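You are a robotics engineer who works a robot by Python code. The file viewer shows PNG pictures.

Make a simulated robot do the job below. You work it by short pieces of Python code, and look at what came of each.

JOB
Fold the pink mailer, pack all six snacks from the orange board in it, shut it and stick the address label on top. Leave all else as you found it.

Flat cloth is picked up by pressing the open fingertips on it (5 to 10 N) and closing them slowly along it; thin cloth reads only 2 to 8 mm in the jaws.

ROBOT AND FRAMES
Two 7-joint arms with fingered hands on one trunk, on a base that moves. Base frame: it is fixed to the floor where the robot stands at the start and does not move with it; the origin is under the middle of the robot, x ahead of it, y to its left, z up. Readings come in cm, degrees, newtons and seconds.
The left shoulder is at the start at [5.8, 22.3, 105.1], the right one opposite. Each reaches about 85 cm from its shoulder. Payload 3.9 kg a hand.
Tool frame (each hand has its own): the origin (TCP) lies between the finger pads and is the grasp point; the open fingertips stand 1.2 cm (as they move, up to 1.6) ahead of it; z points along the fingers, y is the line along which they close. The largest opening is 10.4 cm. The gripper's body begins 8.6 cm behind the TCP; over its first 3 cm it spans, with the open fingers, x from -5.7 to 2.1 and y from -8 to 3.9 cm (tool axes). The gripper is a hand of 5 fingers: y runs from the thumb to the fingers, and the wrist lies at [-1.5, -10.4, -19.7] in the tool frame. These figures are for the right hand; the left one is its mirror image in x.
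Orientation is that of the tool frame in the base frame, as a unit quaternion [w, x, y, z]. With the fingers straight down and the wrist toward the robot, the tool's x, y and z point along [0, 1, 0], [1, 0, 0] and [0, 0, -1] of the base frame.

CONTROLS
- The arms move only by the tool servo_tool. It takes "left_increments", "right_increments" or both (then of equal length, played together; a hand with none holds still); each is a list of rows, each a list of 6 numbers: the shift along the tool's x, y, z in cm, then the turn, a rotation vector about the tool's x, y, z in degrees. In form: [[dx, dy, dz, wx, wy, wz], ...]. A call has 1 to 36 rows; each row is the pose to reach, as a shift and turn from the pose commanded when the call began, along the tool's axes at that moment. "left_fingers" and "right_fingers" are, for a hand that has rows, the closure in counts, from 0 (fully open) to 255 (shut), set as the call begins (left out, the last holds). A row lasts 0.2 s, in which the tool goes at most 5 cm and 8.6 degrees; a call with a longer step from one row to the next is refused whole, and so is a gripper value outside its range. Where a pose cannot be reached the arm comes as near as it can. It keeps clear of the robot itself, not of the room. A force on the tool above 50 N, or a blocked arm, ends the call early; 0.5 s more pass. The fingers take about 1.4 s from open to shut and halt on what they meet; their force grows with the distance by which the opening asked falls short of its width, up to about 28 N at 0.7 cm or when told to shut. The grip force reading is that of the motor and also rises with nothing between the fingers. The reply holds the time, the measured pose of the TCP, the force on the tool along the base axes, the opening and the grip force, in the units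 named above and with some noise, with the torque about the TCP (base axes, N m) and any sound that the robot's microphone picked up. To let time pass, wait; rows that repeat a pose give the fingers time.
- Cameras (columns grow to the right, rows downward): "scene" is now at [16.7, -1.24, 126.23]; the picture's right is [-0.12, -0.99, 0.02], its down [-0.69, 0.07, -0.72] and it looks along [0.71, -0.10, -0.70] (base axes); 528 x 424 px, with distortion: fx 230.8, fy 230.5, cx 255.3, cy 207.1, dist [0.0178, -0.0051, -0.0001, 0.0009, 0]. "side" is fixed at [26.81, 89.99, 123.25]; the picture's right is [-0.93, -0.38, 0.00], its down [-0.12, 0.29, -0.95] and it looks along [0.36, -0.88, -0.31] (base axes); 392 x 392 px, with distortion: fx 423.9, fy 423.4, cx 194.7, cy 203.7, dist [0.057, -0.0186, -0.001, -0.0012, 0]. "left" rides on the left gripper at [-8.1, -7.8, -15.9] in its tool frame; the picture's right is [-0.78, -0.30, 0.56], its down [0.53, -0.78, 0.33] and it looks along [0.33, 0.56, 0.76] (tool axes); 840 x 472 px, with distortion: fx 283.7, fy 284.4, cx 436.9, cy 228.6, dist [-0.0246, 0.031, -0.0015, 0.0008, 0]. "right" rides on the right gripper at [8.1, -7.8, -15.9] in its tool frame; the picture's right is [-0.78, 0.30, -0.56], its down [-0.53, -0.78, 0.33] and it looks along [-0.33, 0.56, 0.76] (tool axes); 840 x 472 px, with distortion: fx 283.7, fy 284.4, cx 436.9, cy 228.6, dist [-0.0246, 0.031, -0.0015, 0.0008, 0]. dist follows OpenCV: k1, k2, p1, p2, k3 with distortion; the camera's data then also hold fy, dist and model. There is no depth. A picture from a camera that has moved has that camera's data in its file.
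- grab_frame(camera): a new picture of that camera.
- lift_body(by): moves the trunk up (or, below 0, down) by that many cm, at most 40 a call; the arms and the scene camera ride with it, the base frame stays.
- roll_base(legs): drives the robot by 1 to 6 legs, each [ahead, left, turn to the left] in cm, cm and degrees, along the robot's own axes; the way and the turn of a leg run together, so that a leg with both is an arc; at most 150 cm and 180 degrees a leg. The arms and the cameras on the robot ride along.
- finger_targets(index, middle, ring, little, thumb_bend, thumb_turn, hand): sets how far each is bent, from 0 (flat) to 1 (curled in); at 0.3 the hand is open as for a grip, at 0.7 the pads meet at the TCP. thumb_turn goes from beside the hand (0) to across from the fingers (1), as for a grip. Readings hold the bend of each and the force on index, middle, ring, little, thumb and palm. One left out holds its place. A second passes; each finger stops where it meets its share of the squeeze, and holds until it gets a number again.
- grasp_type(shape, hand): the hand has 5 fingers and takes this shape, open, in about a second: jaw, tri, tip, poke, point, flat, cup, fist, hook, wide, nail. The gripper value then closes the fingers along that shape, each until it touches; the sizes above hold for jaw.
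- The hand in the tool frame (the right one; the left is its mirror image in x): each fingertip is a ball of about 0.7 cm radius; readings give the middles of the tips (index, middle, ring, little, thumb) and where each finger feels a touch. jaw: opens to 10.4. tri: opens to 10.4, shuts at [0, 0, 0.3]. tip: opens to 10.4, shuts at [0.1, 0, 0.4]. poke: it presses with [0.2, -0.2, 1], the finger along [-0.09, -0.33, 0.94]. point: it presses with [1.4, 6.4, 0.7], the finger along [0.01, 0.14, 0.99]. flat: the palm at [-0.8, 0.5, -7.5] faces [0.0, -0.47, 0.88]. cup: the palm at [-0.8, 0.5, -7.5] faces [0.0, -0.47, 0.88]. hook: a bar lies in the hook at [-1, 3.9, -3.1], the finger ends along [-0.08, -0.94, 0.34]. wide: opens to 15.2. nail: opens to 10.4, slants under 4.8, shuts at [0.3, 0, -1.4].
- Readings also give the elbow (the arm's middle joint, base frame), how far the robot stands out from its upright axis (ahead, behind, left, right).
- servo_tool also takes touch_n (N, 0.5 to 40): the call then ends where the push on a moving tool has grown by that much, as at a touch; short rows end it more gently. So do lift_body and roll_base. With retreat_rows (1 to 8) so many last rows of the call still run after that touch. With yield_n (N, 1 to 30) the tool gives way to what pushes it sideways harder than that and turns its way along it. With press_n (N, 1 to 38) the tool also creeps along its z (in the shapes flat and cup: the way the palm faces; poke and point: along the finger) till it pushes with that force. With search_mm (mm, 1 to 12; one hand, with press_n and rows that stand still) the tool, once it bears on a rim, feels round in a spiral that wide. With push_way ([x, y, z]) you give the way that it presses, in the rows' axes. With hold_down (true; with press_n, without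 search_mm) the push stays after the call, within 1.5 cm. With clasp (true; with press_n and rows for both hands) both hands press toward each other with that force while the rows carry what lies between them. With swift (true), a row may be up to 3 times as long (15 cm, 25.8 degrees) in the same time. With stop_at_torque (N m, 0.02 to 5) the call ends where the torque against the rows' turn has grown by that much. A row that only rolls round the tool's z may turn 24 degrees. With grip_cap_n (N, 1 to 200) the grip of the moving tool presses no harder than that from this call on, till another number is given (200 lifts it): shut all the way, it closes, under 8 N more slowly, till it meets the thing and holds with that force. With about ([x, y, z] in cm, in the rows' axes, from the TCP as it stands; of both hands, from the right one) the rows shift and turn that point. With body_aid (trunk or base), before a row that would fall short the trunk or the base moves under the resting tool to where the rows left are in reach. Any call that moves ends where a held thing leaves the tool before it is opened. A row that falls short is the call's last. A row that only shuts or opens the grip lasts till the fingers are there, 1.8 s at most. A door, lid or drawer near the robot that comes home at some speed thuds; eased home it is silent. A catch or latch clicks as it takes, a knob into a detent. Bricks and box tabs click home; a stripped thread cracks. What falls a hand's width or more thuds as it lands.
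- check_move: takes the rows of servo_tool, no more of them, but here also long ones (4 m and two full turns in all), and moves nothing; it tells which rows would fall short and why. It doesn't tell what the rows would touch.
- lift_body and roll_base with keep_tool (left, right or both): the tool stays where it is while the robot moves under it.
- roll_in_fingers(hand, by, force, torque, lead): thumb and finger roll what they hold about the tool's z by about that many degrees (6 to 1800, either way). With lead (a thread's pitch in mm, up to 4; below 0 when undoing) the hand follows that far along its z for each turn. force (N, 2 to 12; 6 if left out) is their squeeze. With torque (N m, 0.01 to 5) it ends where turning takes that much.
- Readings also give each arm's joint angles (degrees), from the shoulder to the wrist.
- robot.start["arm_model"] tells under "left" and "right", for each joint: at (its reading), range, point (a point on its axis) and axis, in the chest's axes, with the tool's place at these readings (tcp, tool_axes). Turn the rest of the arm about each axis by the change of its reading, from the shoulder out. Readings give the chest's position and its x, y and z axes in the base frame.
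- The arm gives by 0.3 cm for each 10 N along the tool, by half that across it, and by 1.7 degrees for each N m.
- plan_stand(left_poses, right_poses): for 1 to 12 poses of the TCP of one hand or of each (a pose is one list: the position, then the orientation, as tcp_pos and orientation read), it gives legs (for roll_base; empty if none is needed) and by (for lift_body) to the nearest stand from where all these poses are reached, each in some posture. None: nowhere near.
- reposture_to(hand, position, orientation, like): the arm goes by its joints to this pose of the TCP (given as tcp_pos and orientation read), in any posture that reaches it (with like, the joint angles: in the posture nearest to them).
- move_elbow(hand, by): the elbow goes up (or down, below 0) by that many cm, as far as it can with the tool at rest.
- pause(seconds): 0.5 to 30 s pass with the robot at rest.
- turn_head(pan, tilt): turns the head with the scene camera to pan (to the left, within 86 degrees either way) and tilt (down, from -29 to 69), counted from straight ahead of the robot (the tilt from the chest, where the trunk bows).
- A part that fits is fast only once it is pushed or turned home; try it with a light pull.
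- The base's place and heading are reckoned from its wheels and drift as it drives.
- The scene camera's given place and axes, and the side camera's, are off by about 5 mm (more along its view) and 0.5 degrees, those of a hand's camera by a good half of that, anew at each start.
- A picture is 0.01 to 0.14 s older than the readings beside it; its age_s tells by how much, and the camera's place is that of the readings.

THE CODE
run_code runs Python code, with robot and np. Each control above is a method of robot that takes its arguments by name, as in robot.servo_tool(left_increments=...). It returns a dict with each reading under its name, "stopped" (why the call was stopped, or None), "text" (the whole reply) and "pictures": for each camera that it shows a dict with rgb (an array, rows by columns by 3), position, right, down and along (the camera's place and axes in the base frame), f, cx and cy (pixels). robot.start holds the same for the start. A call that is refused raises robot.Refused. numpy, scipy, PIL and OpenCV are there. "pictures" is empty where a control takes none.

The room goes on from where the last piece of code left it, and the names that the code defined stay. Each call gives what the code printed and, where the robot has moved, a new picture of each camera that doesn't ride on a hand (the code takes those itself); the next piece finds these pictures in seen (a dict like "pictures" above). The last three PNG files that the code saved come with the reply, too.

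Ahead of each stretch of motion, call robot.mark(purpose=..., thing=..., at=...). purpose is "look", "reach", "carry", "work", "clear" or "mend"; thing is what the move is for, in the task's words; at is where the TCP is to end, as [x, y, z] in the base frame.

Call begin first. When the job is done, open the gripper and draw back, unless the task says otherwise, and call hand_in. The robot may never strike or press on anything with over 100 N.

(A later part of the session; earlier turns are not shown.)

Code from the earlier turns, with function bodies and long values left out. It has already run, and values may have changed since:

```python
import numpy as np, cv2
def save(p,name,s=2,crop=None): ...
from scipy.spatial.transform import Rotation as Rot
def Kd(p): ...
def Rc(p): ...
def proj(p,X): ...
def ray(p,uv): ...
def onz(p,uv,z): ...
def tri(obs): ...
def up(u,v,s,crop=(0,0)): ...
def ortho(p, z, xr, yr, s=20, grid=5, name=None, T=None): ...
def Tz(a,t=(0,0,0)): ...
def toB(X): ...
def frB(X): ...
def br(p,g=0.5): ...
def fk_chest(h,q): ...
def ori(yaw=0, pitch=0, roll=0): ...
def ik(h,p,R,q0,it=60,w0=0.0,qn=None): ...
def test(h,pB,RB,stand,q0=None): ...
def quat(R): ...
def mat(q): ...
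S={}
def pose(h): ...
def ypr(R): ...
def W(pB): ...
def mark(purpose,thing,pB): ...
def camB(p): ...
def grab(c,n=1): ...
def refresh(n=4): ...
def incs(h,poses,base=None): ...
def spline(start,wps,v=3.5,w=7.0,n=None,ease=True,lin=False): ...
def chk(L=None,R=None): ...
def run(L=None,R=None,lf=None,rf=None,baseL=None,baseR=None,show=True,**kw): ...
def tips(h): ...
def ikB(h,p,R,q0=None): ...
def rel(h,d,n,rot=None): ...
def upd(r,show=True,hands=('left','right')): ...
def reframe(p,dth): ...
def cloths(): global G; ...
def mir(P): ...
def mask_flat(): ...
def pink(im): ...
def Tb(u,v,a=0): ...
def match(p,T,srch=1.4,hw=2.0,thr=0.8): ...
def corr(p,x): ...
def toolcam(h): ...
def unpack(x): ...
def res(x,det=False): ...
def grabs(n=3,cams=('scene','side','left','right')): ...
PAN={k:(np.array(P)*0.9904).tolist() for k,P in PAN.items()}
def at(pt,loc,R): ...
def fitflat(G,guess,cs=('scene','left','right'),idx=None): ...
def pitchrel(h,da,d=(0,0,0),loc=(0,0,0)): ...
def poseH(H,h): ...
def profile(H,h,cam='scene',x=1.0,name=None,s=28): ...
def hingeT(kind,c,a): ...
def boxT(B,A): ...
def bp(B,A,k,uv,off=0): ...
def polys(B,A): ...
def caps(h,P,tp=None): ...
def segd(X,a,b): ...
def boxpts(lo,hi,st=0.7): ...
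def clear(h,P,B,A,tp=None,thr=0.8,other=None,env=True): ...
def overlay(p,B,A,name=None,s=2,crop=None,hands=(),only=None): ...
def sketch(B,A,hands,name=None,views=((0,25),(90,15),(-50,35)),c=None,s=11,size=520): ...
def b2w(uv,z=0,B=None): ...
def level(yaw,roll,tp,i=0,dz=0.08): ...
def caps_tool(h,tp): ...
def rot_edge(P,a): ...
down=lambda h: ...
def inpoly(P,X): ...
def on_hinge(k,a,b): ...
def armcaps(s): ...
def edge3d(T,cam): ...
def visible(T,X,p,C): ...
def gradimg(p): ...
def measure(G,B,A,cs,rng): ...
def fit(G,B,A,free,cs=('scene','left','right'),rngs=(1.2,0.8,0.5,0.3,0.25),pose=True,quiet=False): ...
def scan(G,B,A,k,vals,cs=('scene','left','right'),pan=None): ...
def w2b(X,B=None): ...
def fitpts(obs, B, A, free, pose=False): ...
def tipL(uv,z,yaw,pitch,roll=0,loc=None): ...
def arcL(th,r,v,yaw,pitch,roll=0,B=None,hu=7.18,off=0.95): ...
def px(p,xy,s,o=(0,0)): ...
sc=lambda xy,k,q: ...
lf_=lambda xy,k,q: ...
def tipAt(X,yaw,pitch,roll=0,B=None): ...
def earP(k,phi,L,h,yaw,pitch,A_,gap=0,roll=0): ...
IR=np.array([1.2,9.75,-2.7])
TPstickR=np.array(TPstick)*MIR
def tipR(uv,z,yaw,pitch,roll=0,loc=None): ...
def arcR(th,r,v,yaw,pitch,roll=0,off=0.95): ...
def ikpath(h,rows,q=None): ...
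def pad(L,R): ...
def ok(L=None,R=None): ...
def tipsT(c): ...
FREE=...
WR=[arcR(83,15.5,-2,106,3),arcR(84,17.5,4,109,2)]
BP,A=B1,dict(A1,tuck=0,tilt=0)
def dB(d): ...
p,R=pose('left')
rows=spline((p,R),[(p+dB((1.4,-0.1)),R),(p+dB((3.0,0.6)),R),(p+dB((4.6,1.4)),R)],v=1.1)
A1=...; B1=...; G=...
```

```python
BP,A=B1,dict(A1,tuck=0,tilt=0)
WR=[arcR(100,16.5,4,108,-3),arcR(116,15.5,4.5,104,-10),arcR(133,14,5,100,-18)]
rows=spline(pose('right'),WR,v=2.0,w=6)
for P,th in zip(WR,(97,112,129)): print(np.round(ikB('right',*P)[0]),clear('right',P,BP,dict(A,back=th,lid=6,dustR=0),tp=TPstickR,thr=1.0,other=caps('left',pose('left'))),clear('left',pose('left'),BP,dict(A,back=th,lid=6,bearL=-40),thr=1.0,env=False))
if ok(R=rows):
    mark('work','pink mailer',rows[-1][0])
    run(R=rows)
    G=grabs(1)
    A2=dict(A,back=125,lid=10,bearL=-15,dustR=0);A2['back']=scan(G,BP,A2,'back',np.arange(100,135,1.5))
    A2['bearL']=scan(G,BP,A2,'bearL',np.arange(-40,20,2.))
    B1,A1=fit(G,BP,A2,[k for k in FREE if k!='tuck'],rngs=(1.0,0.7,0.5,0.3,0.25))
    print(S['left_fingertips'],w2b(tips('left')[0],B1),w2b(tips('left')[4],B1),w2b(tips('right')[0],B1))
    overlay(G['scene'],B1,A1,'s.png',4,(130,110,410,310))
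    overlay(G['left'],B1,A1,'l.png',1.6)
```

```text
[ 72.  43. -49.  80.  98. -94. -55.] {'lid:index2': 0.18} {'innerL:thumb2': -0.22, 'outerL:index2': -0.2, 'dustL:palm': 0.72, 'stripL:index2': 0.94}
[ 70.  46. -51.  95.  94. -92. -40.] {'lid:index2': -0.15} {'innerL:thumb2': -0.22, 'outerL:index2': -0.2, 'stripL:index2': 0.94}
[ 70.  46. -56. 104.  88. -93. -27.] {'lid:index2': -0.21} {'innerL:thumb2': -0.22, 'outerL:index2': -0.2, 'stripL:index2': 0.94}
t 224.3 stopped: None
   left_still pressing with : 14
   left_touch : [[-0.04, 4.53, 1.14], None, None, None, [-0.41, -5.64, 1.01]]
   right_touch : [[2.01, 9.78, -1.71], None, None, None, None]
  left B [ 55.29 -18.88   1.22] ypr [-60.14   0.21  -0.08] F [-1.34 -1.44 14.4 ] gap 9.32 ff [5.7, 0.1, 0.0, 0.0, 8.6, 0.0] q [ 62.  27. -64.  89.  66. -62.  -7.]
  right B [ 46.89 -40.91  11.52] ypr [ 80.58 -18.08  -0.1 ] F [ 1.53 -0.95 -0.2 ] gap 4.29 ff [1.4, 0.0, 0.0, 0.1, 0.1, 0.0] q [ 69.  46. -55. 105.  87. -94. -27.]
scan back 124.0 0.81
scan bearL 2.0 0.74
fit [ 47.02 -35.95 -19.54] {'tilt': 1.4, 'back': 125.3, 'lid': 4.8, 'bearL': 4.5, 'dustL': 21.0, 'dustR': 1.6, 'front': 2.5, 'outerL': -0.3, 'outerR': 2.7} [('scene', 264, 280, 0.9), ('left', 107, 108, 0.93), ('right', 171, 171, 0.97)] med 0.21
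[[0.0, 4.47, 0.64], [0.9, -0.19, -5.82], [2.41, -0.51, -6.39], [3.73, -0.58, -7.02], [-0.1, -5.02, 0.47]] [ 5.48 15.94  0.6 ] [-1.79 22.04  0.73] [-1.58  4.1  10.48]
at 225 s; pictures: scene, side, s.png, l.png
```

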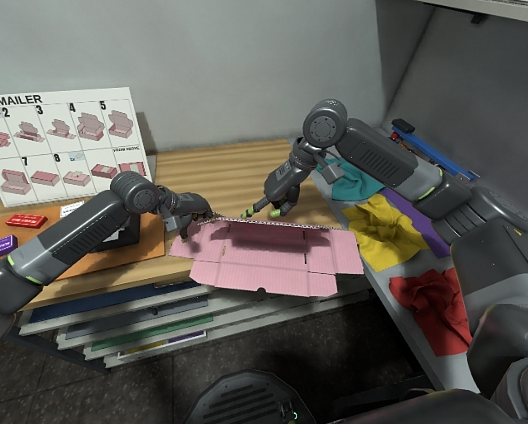

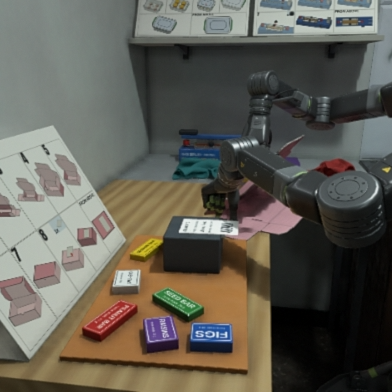

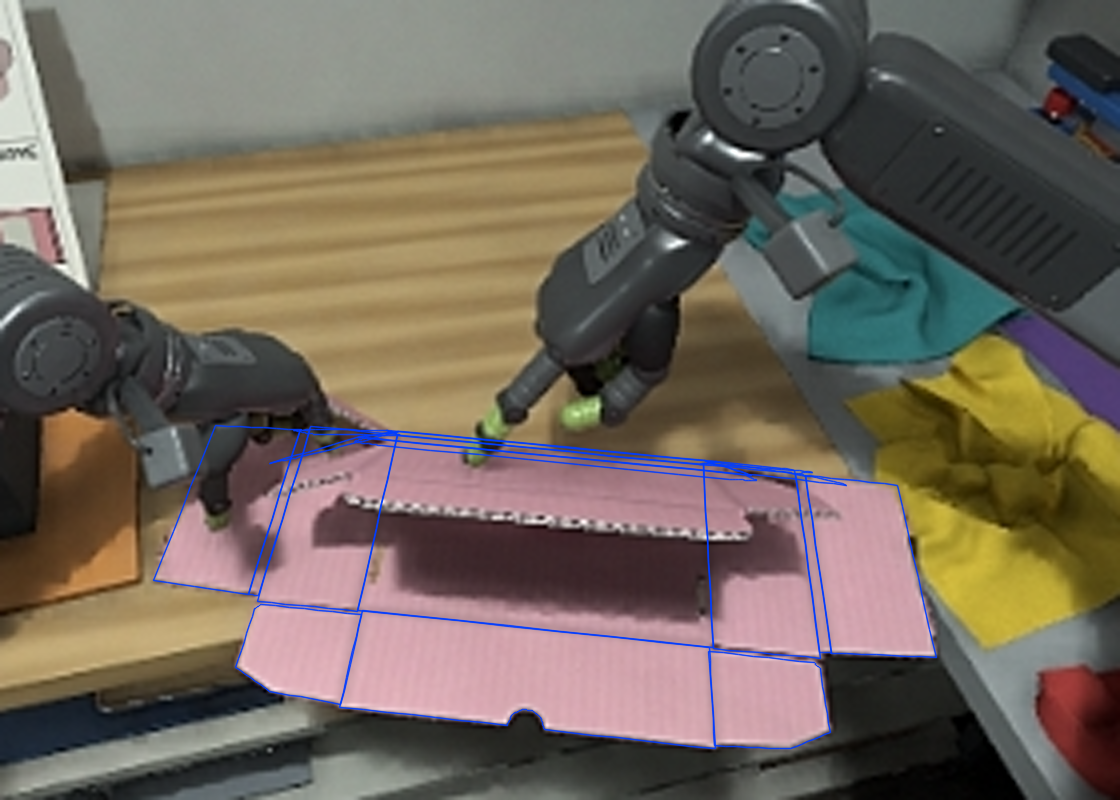

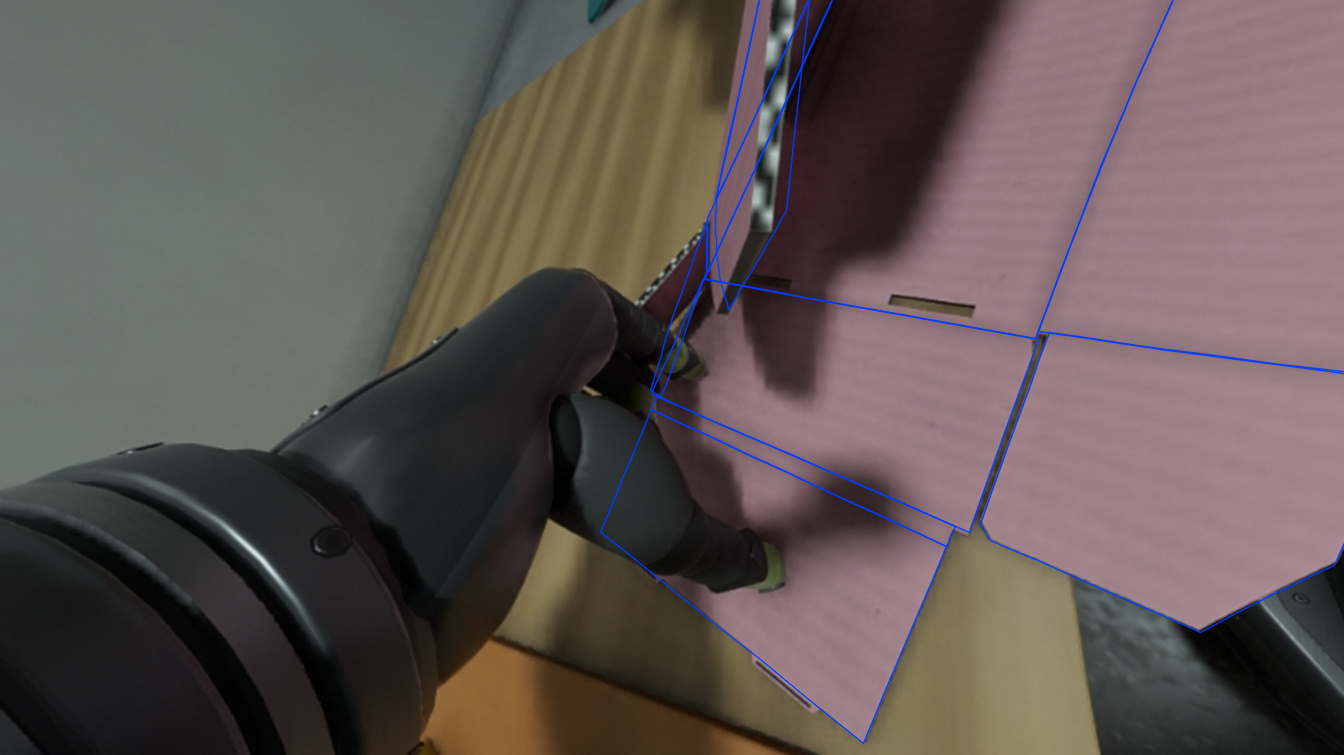

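```python
BP,A=B1,dict(A1,tuck=0,tilt=0,back=124,lid=10,bearL=-25,front=0)
p,R=pose('left')
rows=spline((p,R),[(p+dB((0.9,3.3)),R)],v=1.0)
if ok(L=rows):
    mark('work','pink mailer',rows[-1][0])
    run(L=rows,lf=110,press_n=13,push_way=down('left'),hold_down=True)
    G=grabs(1)
    A2=dict(A,bearL=0)
    A2['lid']=scan(G,BP,A2,'lid',np.arange(0,24,1.))
    B1,A1=fit(G,BP,A2,[k for k in FREE if k!='tuck'],rngs=(1.0,0.7,0.5,0.3,0.25))
    print(S['left_fingertips'],w2b(tips('left')[0],B1),w2b(tips('left')[4],B1),w2b(tips('right')[0],B1))
    overlay(G['scene'],B1,A1,'s.png',4,(130,110,410,310))
    overlay(G['left'],B1,A1,'l.png',1.6)
    overlay(G['right'],B1,A1,'r.png',1.6)
```

```text
t 226.2 stopped: stopped in row 4 (left hand): the held thing left the tool; the commanded pose is now the measured one
   left_touch : [[-0.12, 4.59, 1.09], None, None, None, None]
   right_touch : [[0.9, 10.63, -3.23], None, None, None, None]
  left B [ 56.07 -17.66   1.1 ] ypr [-60.     0.28  -0.23] F [-0.77  2.53  8.  ] gap 7.15 ff [9.4, 0.0, 0.0, 0.0, 0.0, 0.0] q [ 62.  27. -63.  88.  68. -62.  -9.]
  right B [ 46.78 -40.93  11.5 ] ypr [ 80.79 -18.07   0.05] F [ 0.01 -0.41  0.2 ] gap 5.53 ff [0.8, 0.1, 0.0, 0.1, 0.1, 0.0] q [ 69.  46. -55. 105.  87. -94. -27.]
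scan lid 3.0 0.66
fit [ 47.07 -36.1  -19.26] {'tilt': 0.5, 'back': 127.4, 'lid': -1.6, 'bearL': -3.2, 'dustL': 18.0, 'dustR': -5.8, 'front': 1.6, 'outerL': 0.2, 'outerR': 6.1} [('scene', 262, 329, 0.6), ('left', 89, 120, 0.61), ('right', 94, 167, 0.29)] med 0.58
[[0.04, 4.08, 0.43], [0.82, -0.39, -4.66], [2.47, -0.71, -5.69], [3.55, -0.83, -6.3], [-0.06, -4.76, 0.22]] [ 5.53 17.74  0.69] [-1.23 23.44  0.86] [-1.05  6.   11.61]
at 227 s; pictures: scene, side, s.png, l.png, r.png
```

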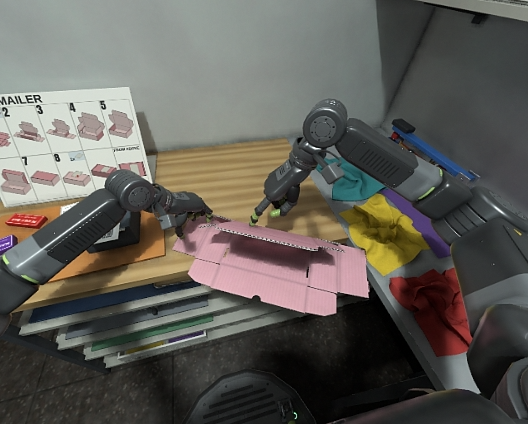

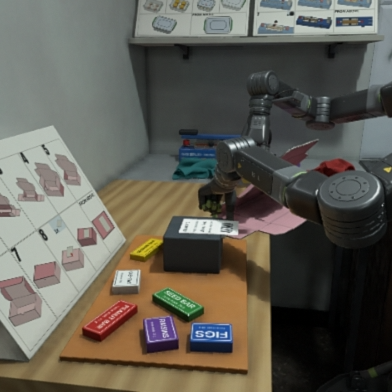

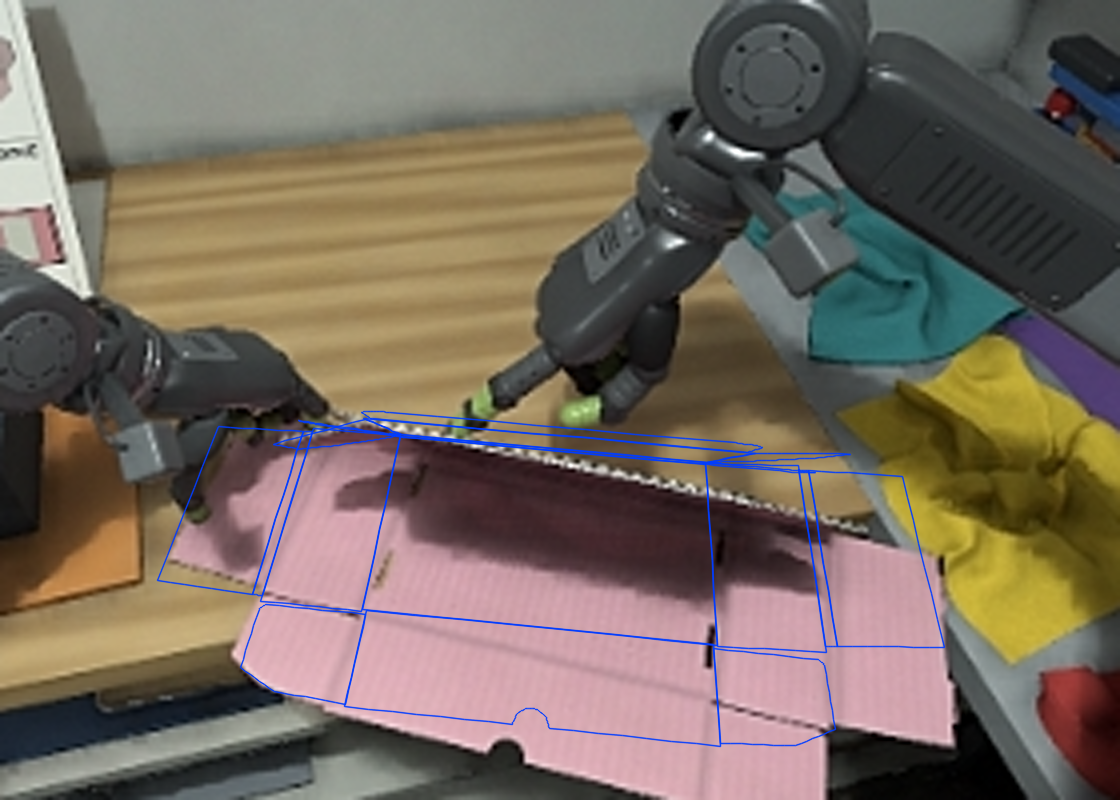

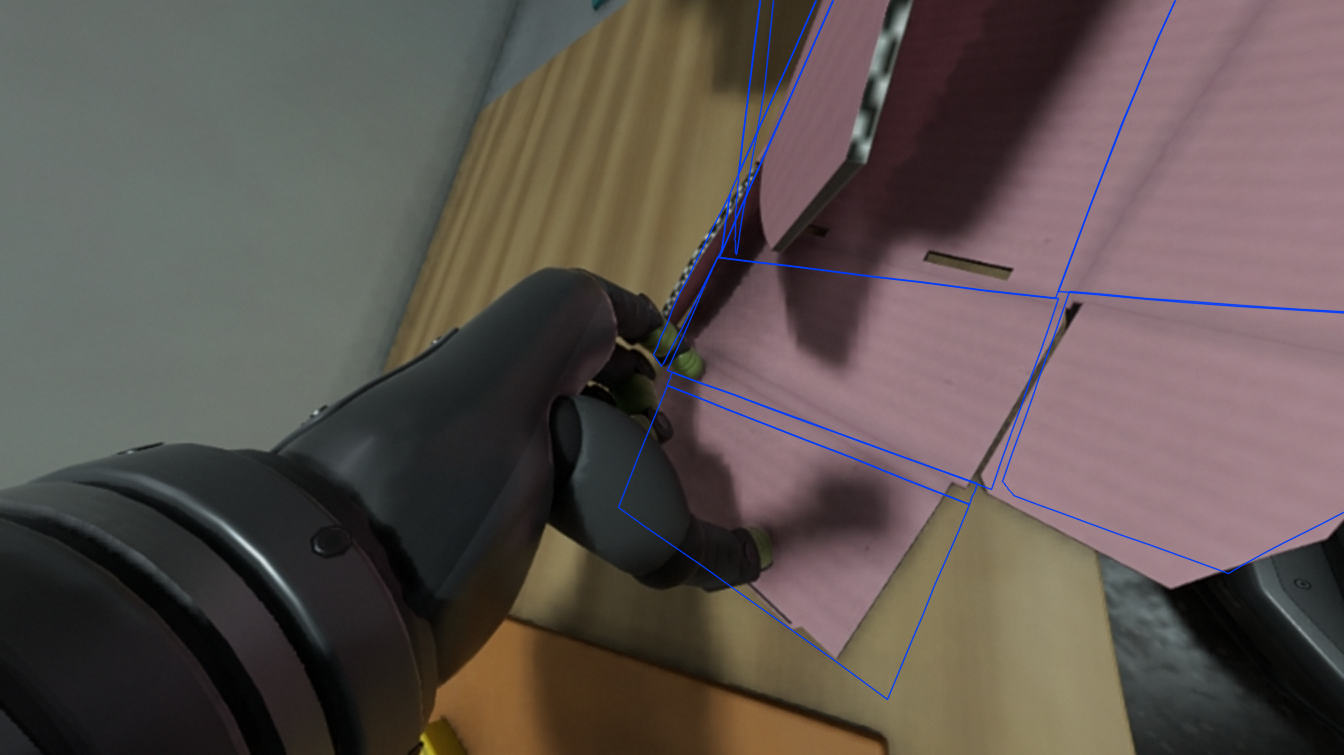

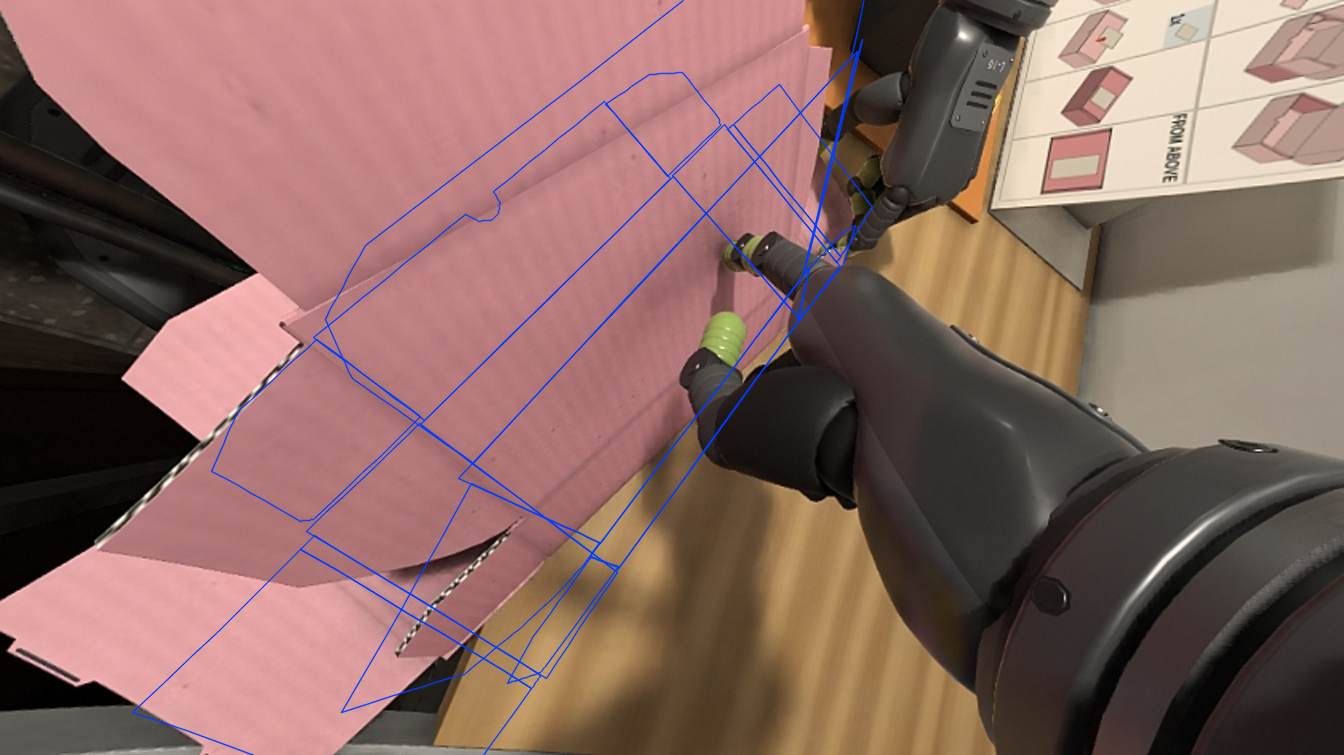

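```python
sc=lambda xy,k,q:(*px(G['scene'],xy,4,(130,110)),k,q)
lf_=lambda xy,k,q:(*px(G['left'],xy,1.6),k,q)
rt_=lambda xy,k,q:(*px(G['right'],xy,1.6),k,q)
obs=[sc((168,560),'innerL',(-6.54,24.86)),sc((507,740),'front',(-12.56,0)),sc((383,570),'base',(-3.76,10.68)),sc((418,480),'base',(3.76,10.68)),sc((720,548),'base',(3.76,-10.68)),sc((710,645),'base',(-3.76,-10.68)),
sc((952,746),'innerR',(-6.54,-24.86)),sc((938,553),'innerR',(6.54,-24.86)),sc((231,655),'fearL',(-11.87,17.8)),lf_((968,265),'base',(-3.76,10.68)),lf_((838,657),'innerL',(-6.54,24.86)),
rt_((281,325),'lid',(27.43,-10.2)),rt_((806,27),'lid',(27.43,10.2)),rt_((99,548),'dustR',(25.06,-15.79)),rt_((399,656),'bearR',(11.87,-17.8))]
B2,A2=fitpts(obs,B1,dict(A,bearL=0,dustR=0),['tilt','back','lid','outerR','front'],pose=True)
B1,A1=fit(G,B2,A2,['tilt','back','lid','bearL','dustL','dustR','front','outerL','outerR'],rngs=(0.6,0.4,0.3,0.25))
print(w2b(tips('left')[0],B1),w2b(tips('left')[4],B1),w2b(tips('right')[0],B1))
overlay(G['scene'],B1,A1,'s.png',4,(130,110,410,340))
overlay(G['left'],B1,A1,'l.png',1.6)
overlay(G['right'],B1,A1,'r.png',1.6)
```

```text
pts [ 44.88 -36.11 -27.7 ] {'tilt': np.float64(0.9), 'back': np.float64(130.3), 'lid': np.float64(3.0), 'outerR': np.float64(3.1), 'front': np.float64(2.2)} [-0.3 -0.1  0.7 -0.2  0.3  0.3  0.   0.5 -0.4 -0.  -0.5  0.7  0.1 -0.5 -0.2  0.4 -0.2  0.3 -2.8  0.4  0.2  1.6  3.6  0.8 -2.1 -0.3 -3.1 -0.2  0.6
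  0.2]
fit [ 44.75 -36.12 -28.07] {'tilt': 0.7, 'back': 129.0, 'lid': 5.0, 'bearL': -1.5, 'dustL': 19.1, 'dustR': 0.4, 'front': 2.7, 'outerL': -0.0, 'outerR': 2.4} [('scene', 314, 334, 0.85), ('left', 105, 105, 0.98), ('right', 136, 136, 0.92)] med 0.31
[ 4.79 19.48  0.69] [-2.76 24.07  0.86] [ 0.08  6.87 11.61]
at 227 s; pictures: s.png, l.png, r.png
```

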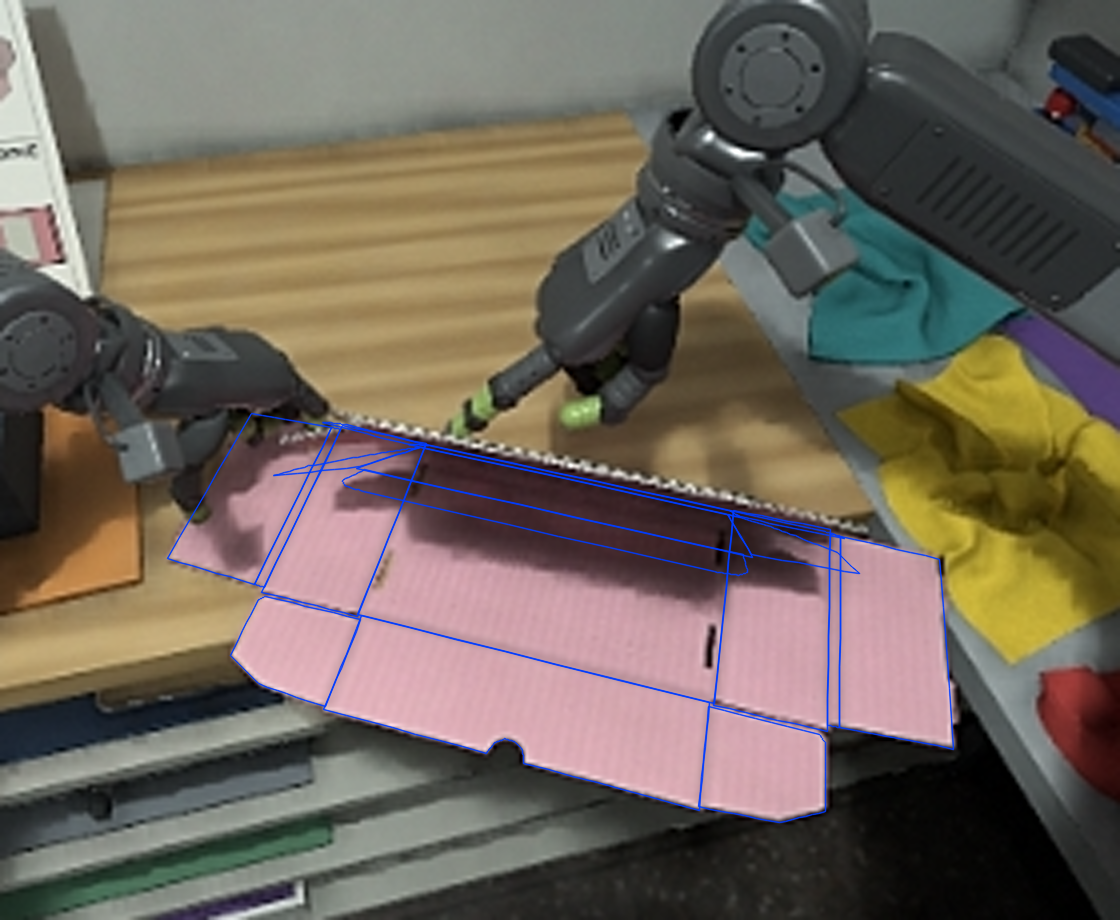

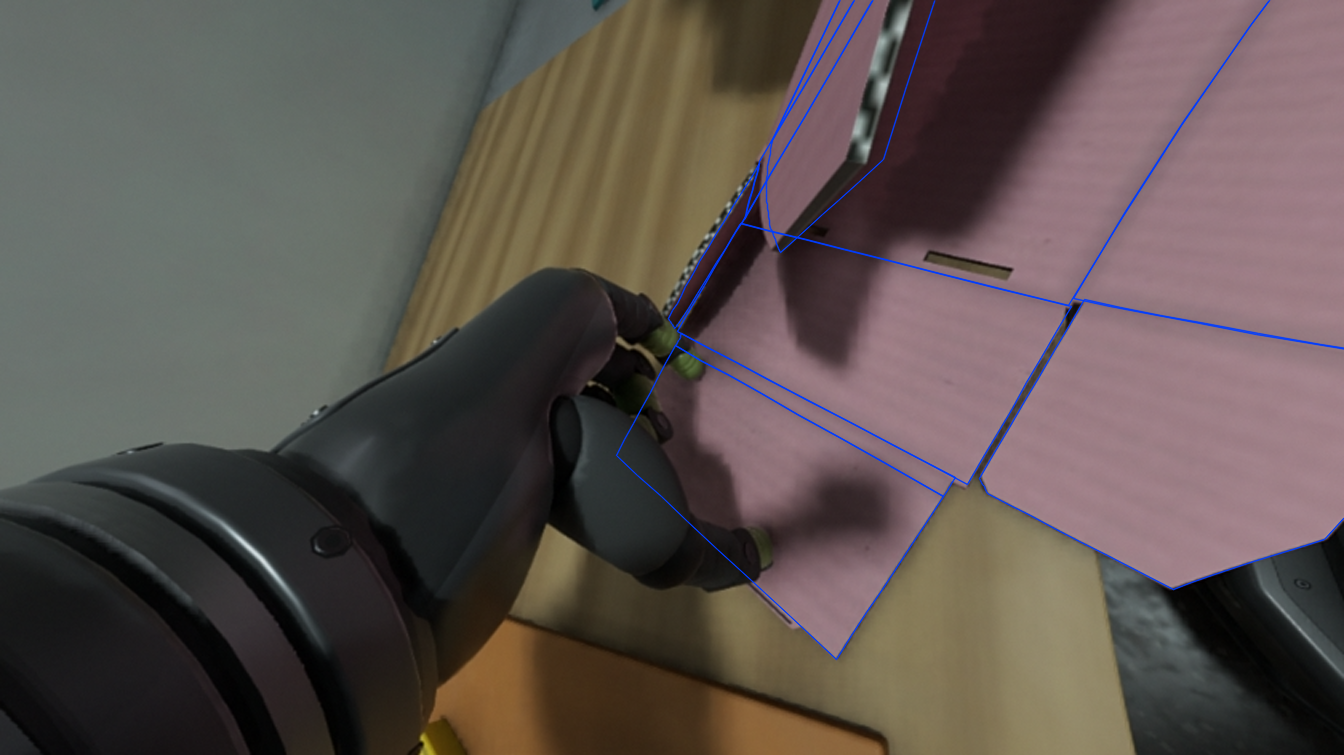

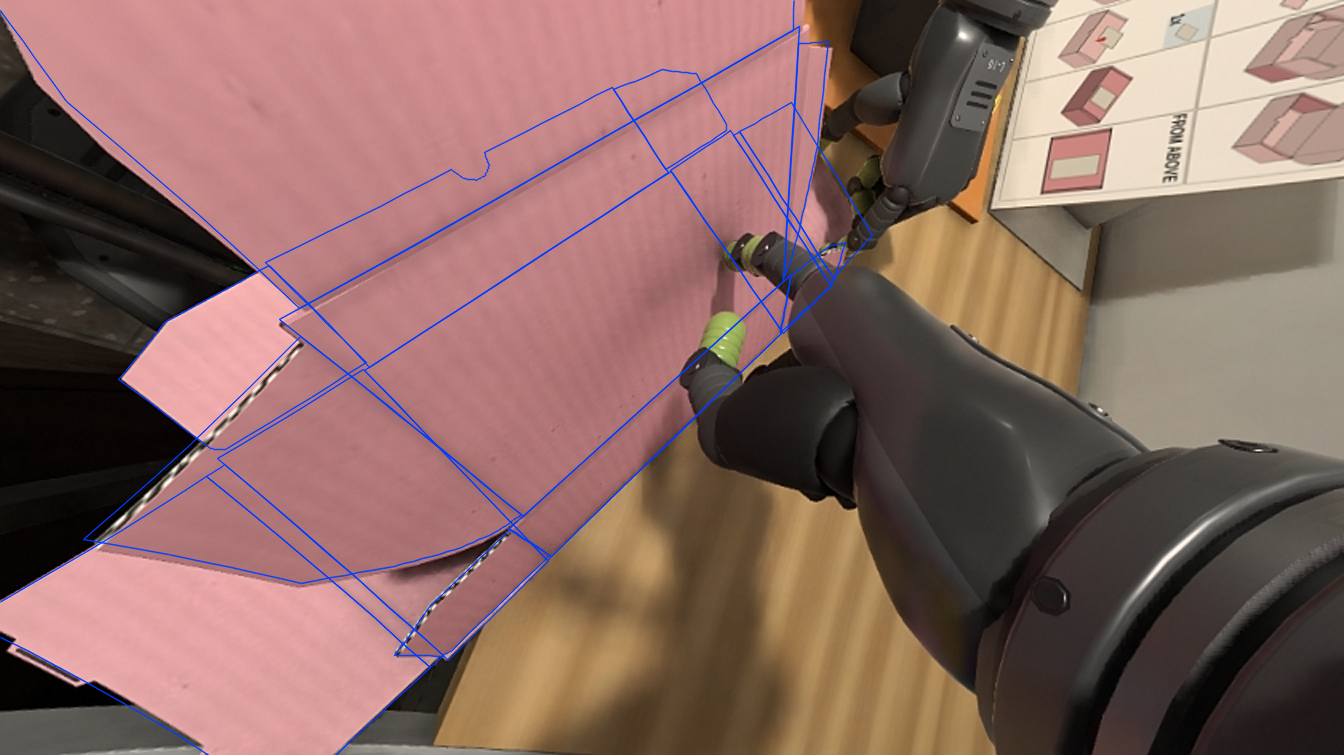

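```python
BP,A=B1,dict(A1,tilt=0,front=0,tuck=0)
P=pitchrel('left',0.8)
mark('mend','pink mailer',P[0])
run(L=[P,P],press_n=16,push_way=down('left'),hold_down=True)
G=grabs(1,('scene','right','left'))
def scanyaw(G,B,A,c,vals):
    best=None
    for d in vals:
        Rz=Rot.from_euler('z',d,degrees=True).as_matrix()[:2,:2];Bn=np.r_[np.array(c[:2])+Rz@(B[:2]-np.array(c[:2])),B[2]+d]
        import io,contextlib
        f=io.StringIO()
        with contextlib.redirect_stdout(f): scan(G,Bn,A,'tilt',[0],cs=('scene',),pan=['base','front','fearL','fearR','outerR','innerR','innerL'])
        s=float(f.getvalue().split()[-1])
        if best is None or s>best[0]: best=(s,Bn)
    print(best);return best[1]
B2=scanyaw(G,BP,A,tips('left')[0],np.arange(-14,4,1.))
FR2=['tilt','back','lid','bearL','dustL','dustR','front','outerL','outerR']
B1,A1=fit(G,B2,A,FR2,rngs=(1.0,0.7,0.5,0.3,0.25))
print(S['left_fingertips'],w2b(tips('left')[0],B1),w2b(tips('left')[4],B1),w2b(tips('right')[0],B1))
overlay(G['scene'],B1,A1,'s.png',4,(130,110,410,340))
overlay(G['left'],B1,A1,'l.png',1.6)
```

```text
t 227.8 stopped: None
   left_still pressing with : 16
   left_touch : [[-0.4, 3.92, 1.23], None, None, None, [-0.42, -3.98, 1.11]]
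   right_touch : [[1.67, 10.58, -2.72], None, None, None, None]
  left B [ 55.84 -17.75   1.29] ypr [-60.15   0.53  -0.21] F [-1.01  3.3  15.8 ] gap 5.61 ff [1.2, 0.0, 0.0, 0.1, 14.9, 0.0] q [ 62.  28. -63.  88.  68. -62. -10.]
  right B [ 46.71 -40.94  11.55] ypr [ 80.7  -18.08  -0.08] F [1.41 0.82 1.4 ] gap 4.97 ff [0.9, 0.1, 0.1, 0.0, 0.1, 0.1] q [ 69.  46. -55. 105.  87. -94. -27.]
(0.95, array([ 44.48, -35.89, -29.07]))
fit [ 44.69 -36.14 -28.28] {'tilt': 0.2, 'back': 128.5, 'lid': 5.3, 'bearL': -0.6, 'dustL': 20.9, 'dustR': 1.0, 'front': -0.4, 'outerL': 0.5, 'outerR': 1.8} [('scene', 335, 336, 0.95), ('left', 104, 104, 0.95), ('right', 135, 138, 0.93)] med 0.25
[[0.08, 3.55, 0.41], [0.82, -0.39, -4.66], [2.43, -0.72, -5.65], [3.62, -0.84, -6.09], [0.03, -3.53, 0.34]] [ 4.16 19.66  0.91] [-1.88 23.36  0.92] [-0.41  6.02 11.09]
at 228 s; pictures: scene, side, s.png, l.png
```

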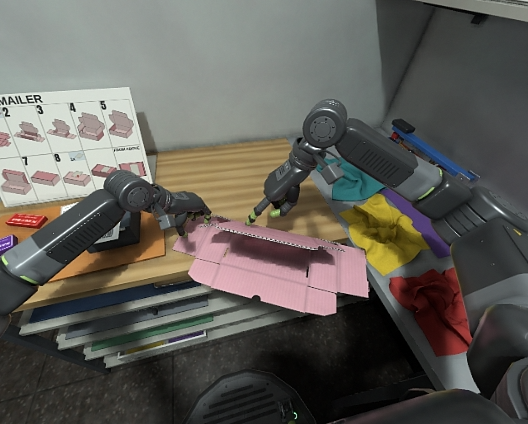

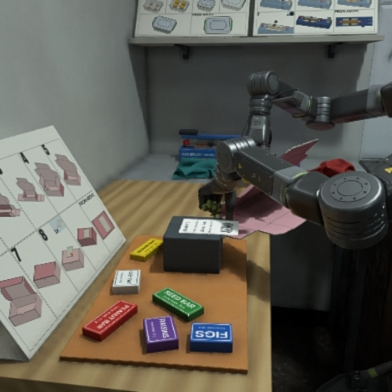

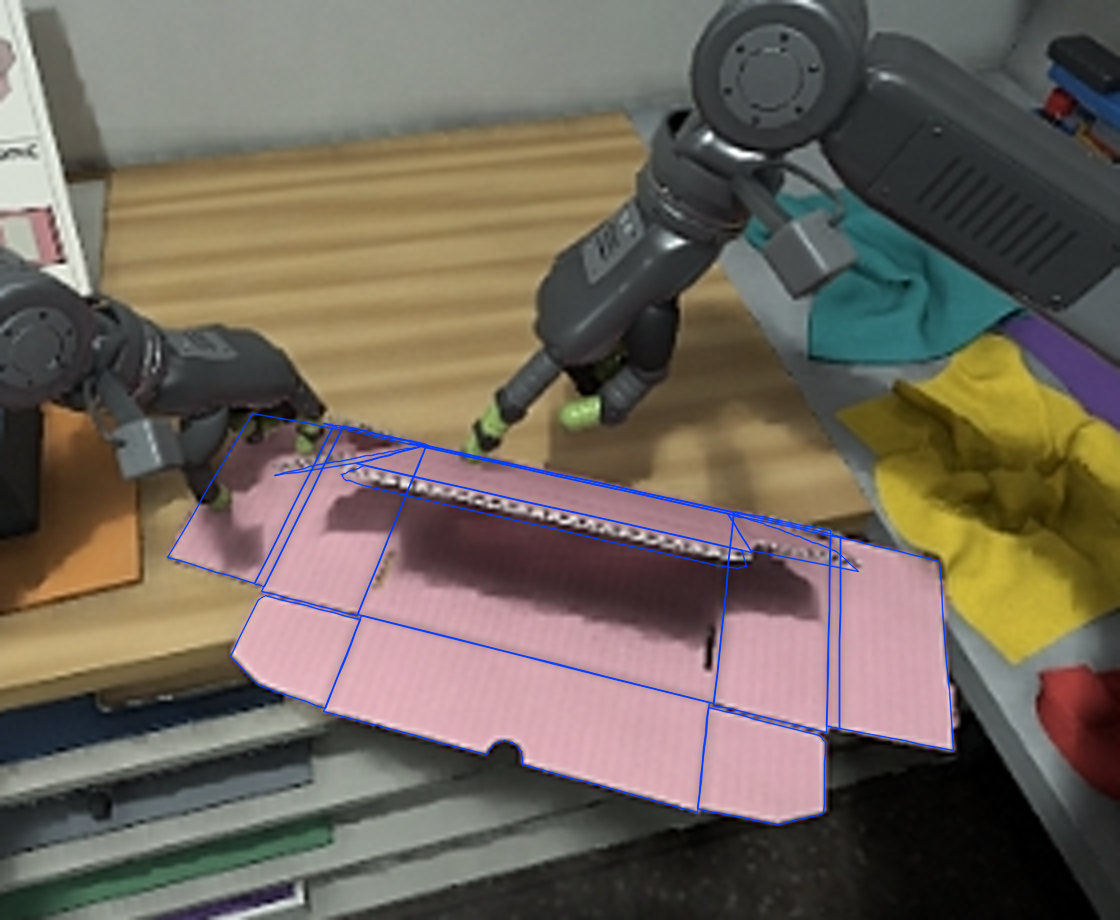

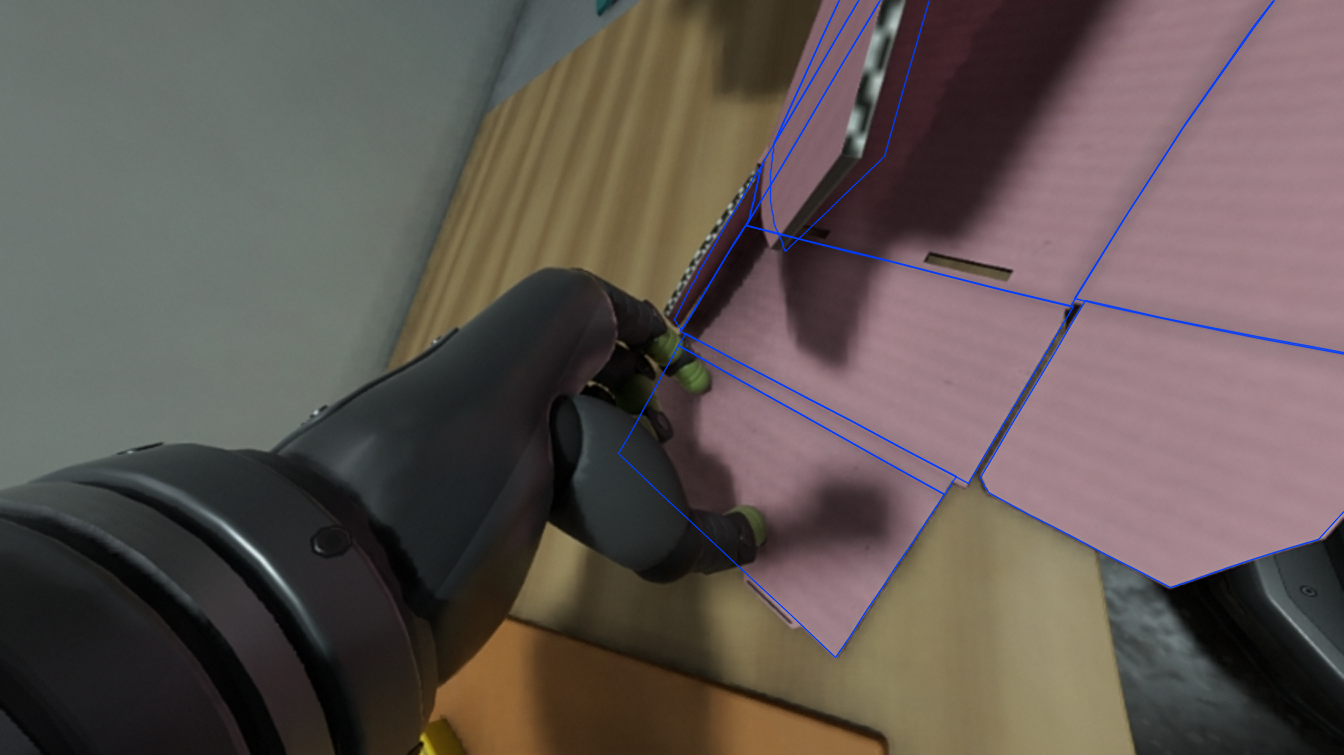

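```python
BP,A=B1,dict(A1,tilt=0,front=0,tuck=0)
def com(B,A):
    T=boxT(B,A);m=0;c=0
    for k,P in PAN.items():
        M=cv2.moments(np.array(P,np.float32));a=abs(M['m00']);c=c+a*(T[k][:3,:3]@np.array([M['m10']/M['m00'],M['m01']/M['m00'],0])+T[k][:3,3]);m+=a
    return c/m
print(com(BP,dict(back=85)),com(BP,dict(back=175)))
WR=[arcR(146,9.8,6,106,-22),arcR(161,7.0,6,104,-26),arcR(172,5.6,6,103,-28)]
rows=spline(pose('right'),WR,v=1.5,w=6)
for P,th in zip(WR,(144,160,172)): print(P[0]+P[1]@IR,np.round(ikB('right',*P)[0]),clear('right',P,BP,dict(A,back=th,lid=2,dustR=0),tp=TPstickR,thr=1.0,other=caps('left',pose('left'))),clear('left',pose('left'),BP,dict(A,back=th,lid=2,bearL=0),thr=1.0,env=False))
rows+=[(rows[-1][0]+[0,0,-0.3*i],rows[-1][1]) for i in (1,2,3)]
if ok(R=rows):
    mark('work','pink mailer',rows[-1][0])
    run(R=rows,touch_n=7)
    G=grabs(1)
    A2=dict(A,back=170,lid=0,dustL=10);A2['back']=scan(G,BP,A2,'back',np.arange(140,180,1.5))
    B1,A1=fit(G,BP,A2,FR2,rngs=(1.0,0.7,0.5,0.3,0.25))
    print(S['right_fingertips'][0],w2b(tips('right')[0],B1))
    overlay(G['scene'],B1,A1,'s.png',4,(130,110,410,360))
    overlay(G['left'],B1,A1,'l.png',1.6)
    overlay(G['right'],B1,A1,'r.png',1.6)
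```

```text
[ 46.68 -37.21   5.28] [ 41.72 -34.54   0.55]
[ 47.17 -30.66   6.37] [ 67.  46. -59. 106.  82. -92. -23.] {'lid:index2': -0.23} {'innerL:thumb2': -0.13, 'innerL:index2': 0.04, 'stripL:index2': 0.57, 'bearL:index2': 0.58}
[ 48.3  -31.27   3.28] [ 66.  44. -62. 103.  78. -92. -22.] {'lid:index2': -0.14, 'back:index2': 0.04} {'innerL:thumb2': -0.13, 'innerL:index2': 0.04, 'stripL:index2': 0.57, 'bearL:index2': 0.84}
[ 49.09 -31.7    1.82] [ 66.  42. -64. 100.  76. -92. -22.] {'back:index2': -0.01, 'lid:index2': 0.31, 'base:index2': 0.98} {'innerL:thumb2': -0.13, 'innerL:index2': 0.04, 'stripL:index2': 0.57}
t 230.9 stopped: stopped in row 5 (right hand): the force on the tool changed by as much as was asked; the commanded pose now lies on the row's line, as far along as the tool got
   left_still pressing with : 16
   left_touch : [[-0.27, 4.01, 1.18], None, None, None, [-0.41, -4.24, 1.06]]
   right_touch : [[0.94, 10.01, -1.94], None, None, None, None]
  left B [ 55.98 -17.99   1.22] ypr [-60.15   0.68  -0.14] F [ 1.81 -0.6  14.7 ] gap 5.88 ff [0.7, 0.0, 0.0, 0.0, 14.4, 0.0] q [ 62.  27. -63.  88.  68. -62. -10.]
  right B [ 46.5  -40.68   6.91] ypr [ 76.45 -21.57   0.26] F [ 0.29 -0.99  6.  ] gap 4.57 ff [5.1, 0.0, 0.0, 0.0, 0.1, 0.1] q [ 66.  45. -58. 105.  81. -92. -23.]
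scan back 147.5 0.74
fit [ 44.32 -36.05 -29.54] {'tilt': -0.3, 'back': 141.8, 'lid': 7.8, 'bearL': -0.2, 'dustL': 18.4, 'dustR': 0.3, 'front': -3.0, 'outerL': 0.5, 'outerR': 2.1} [('scene', 311, 311, 0.91), ('left', 111, 112, 0.93), ('right', 94, 116, 0.6)] med 0.28
[0.65, 9.39, -2.14] [0.93 6.01 5.45]
at 231 s; pictures: scene, side, s.png, l.png, r.png
```

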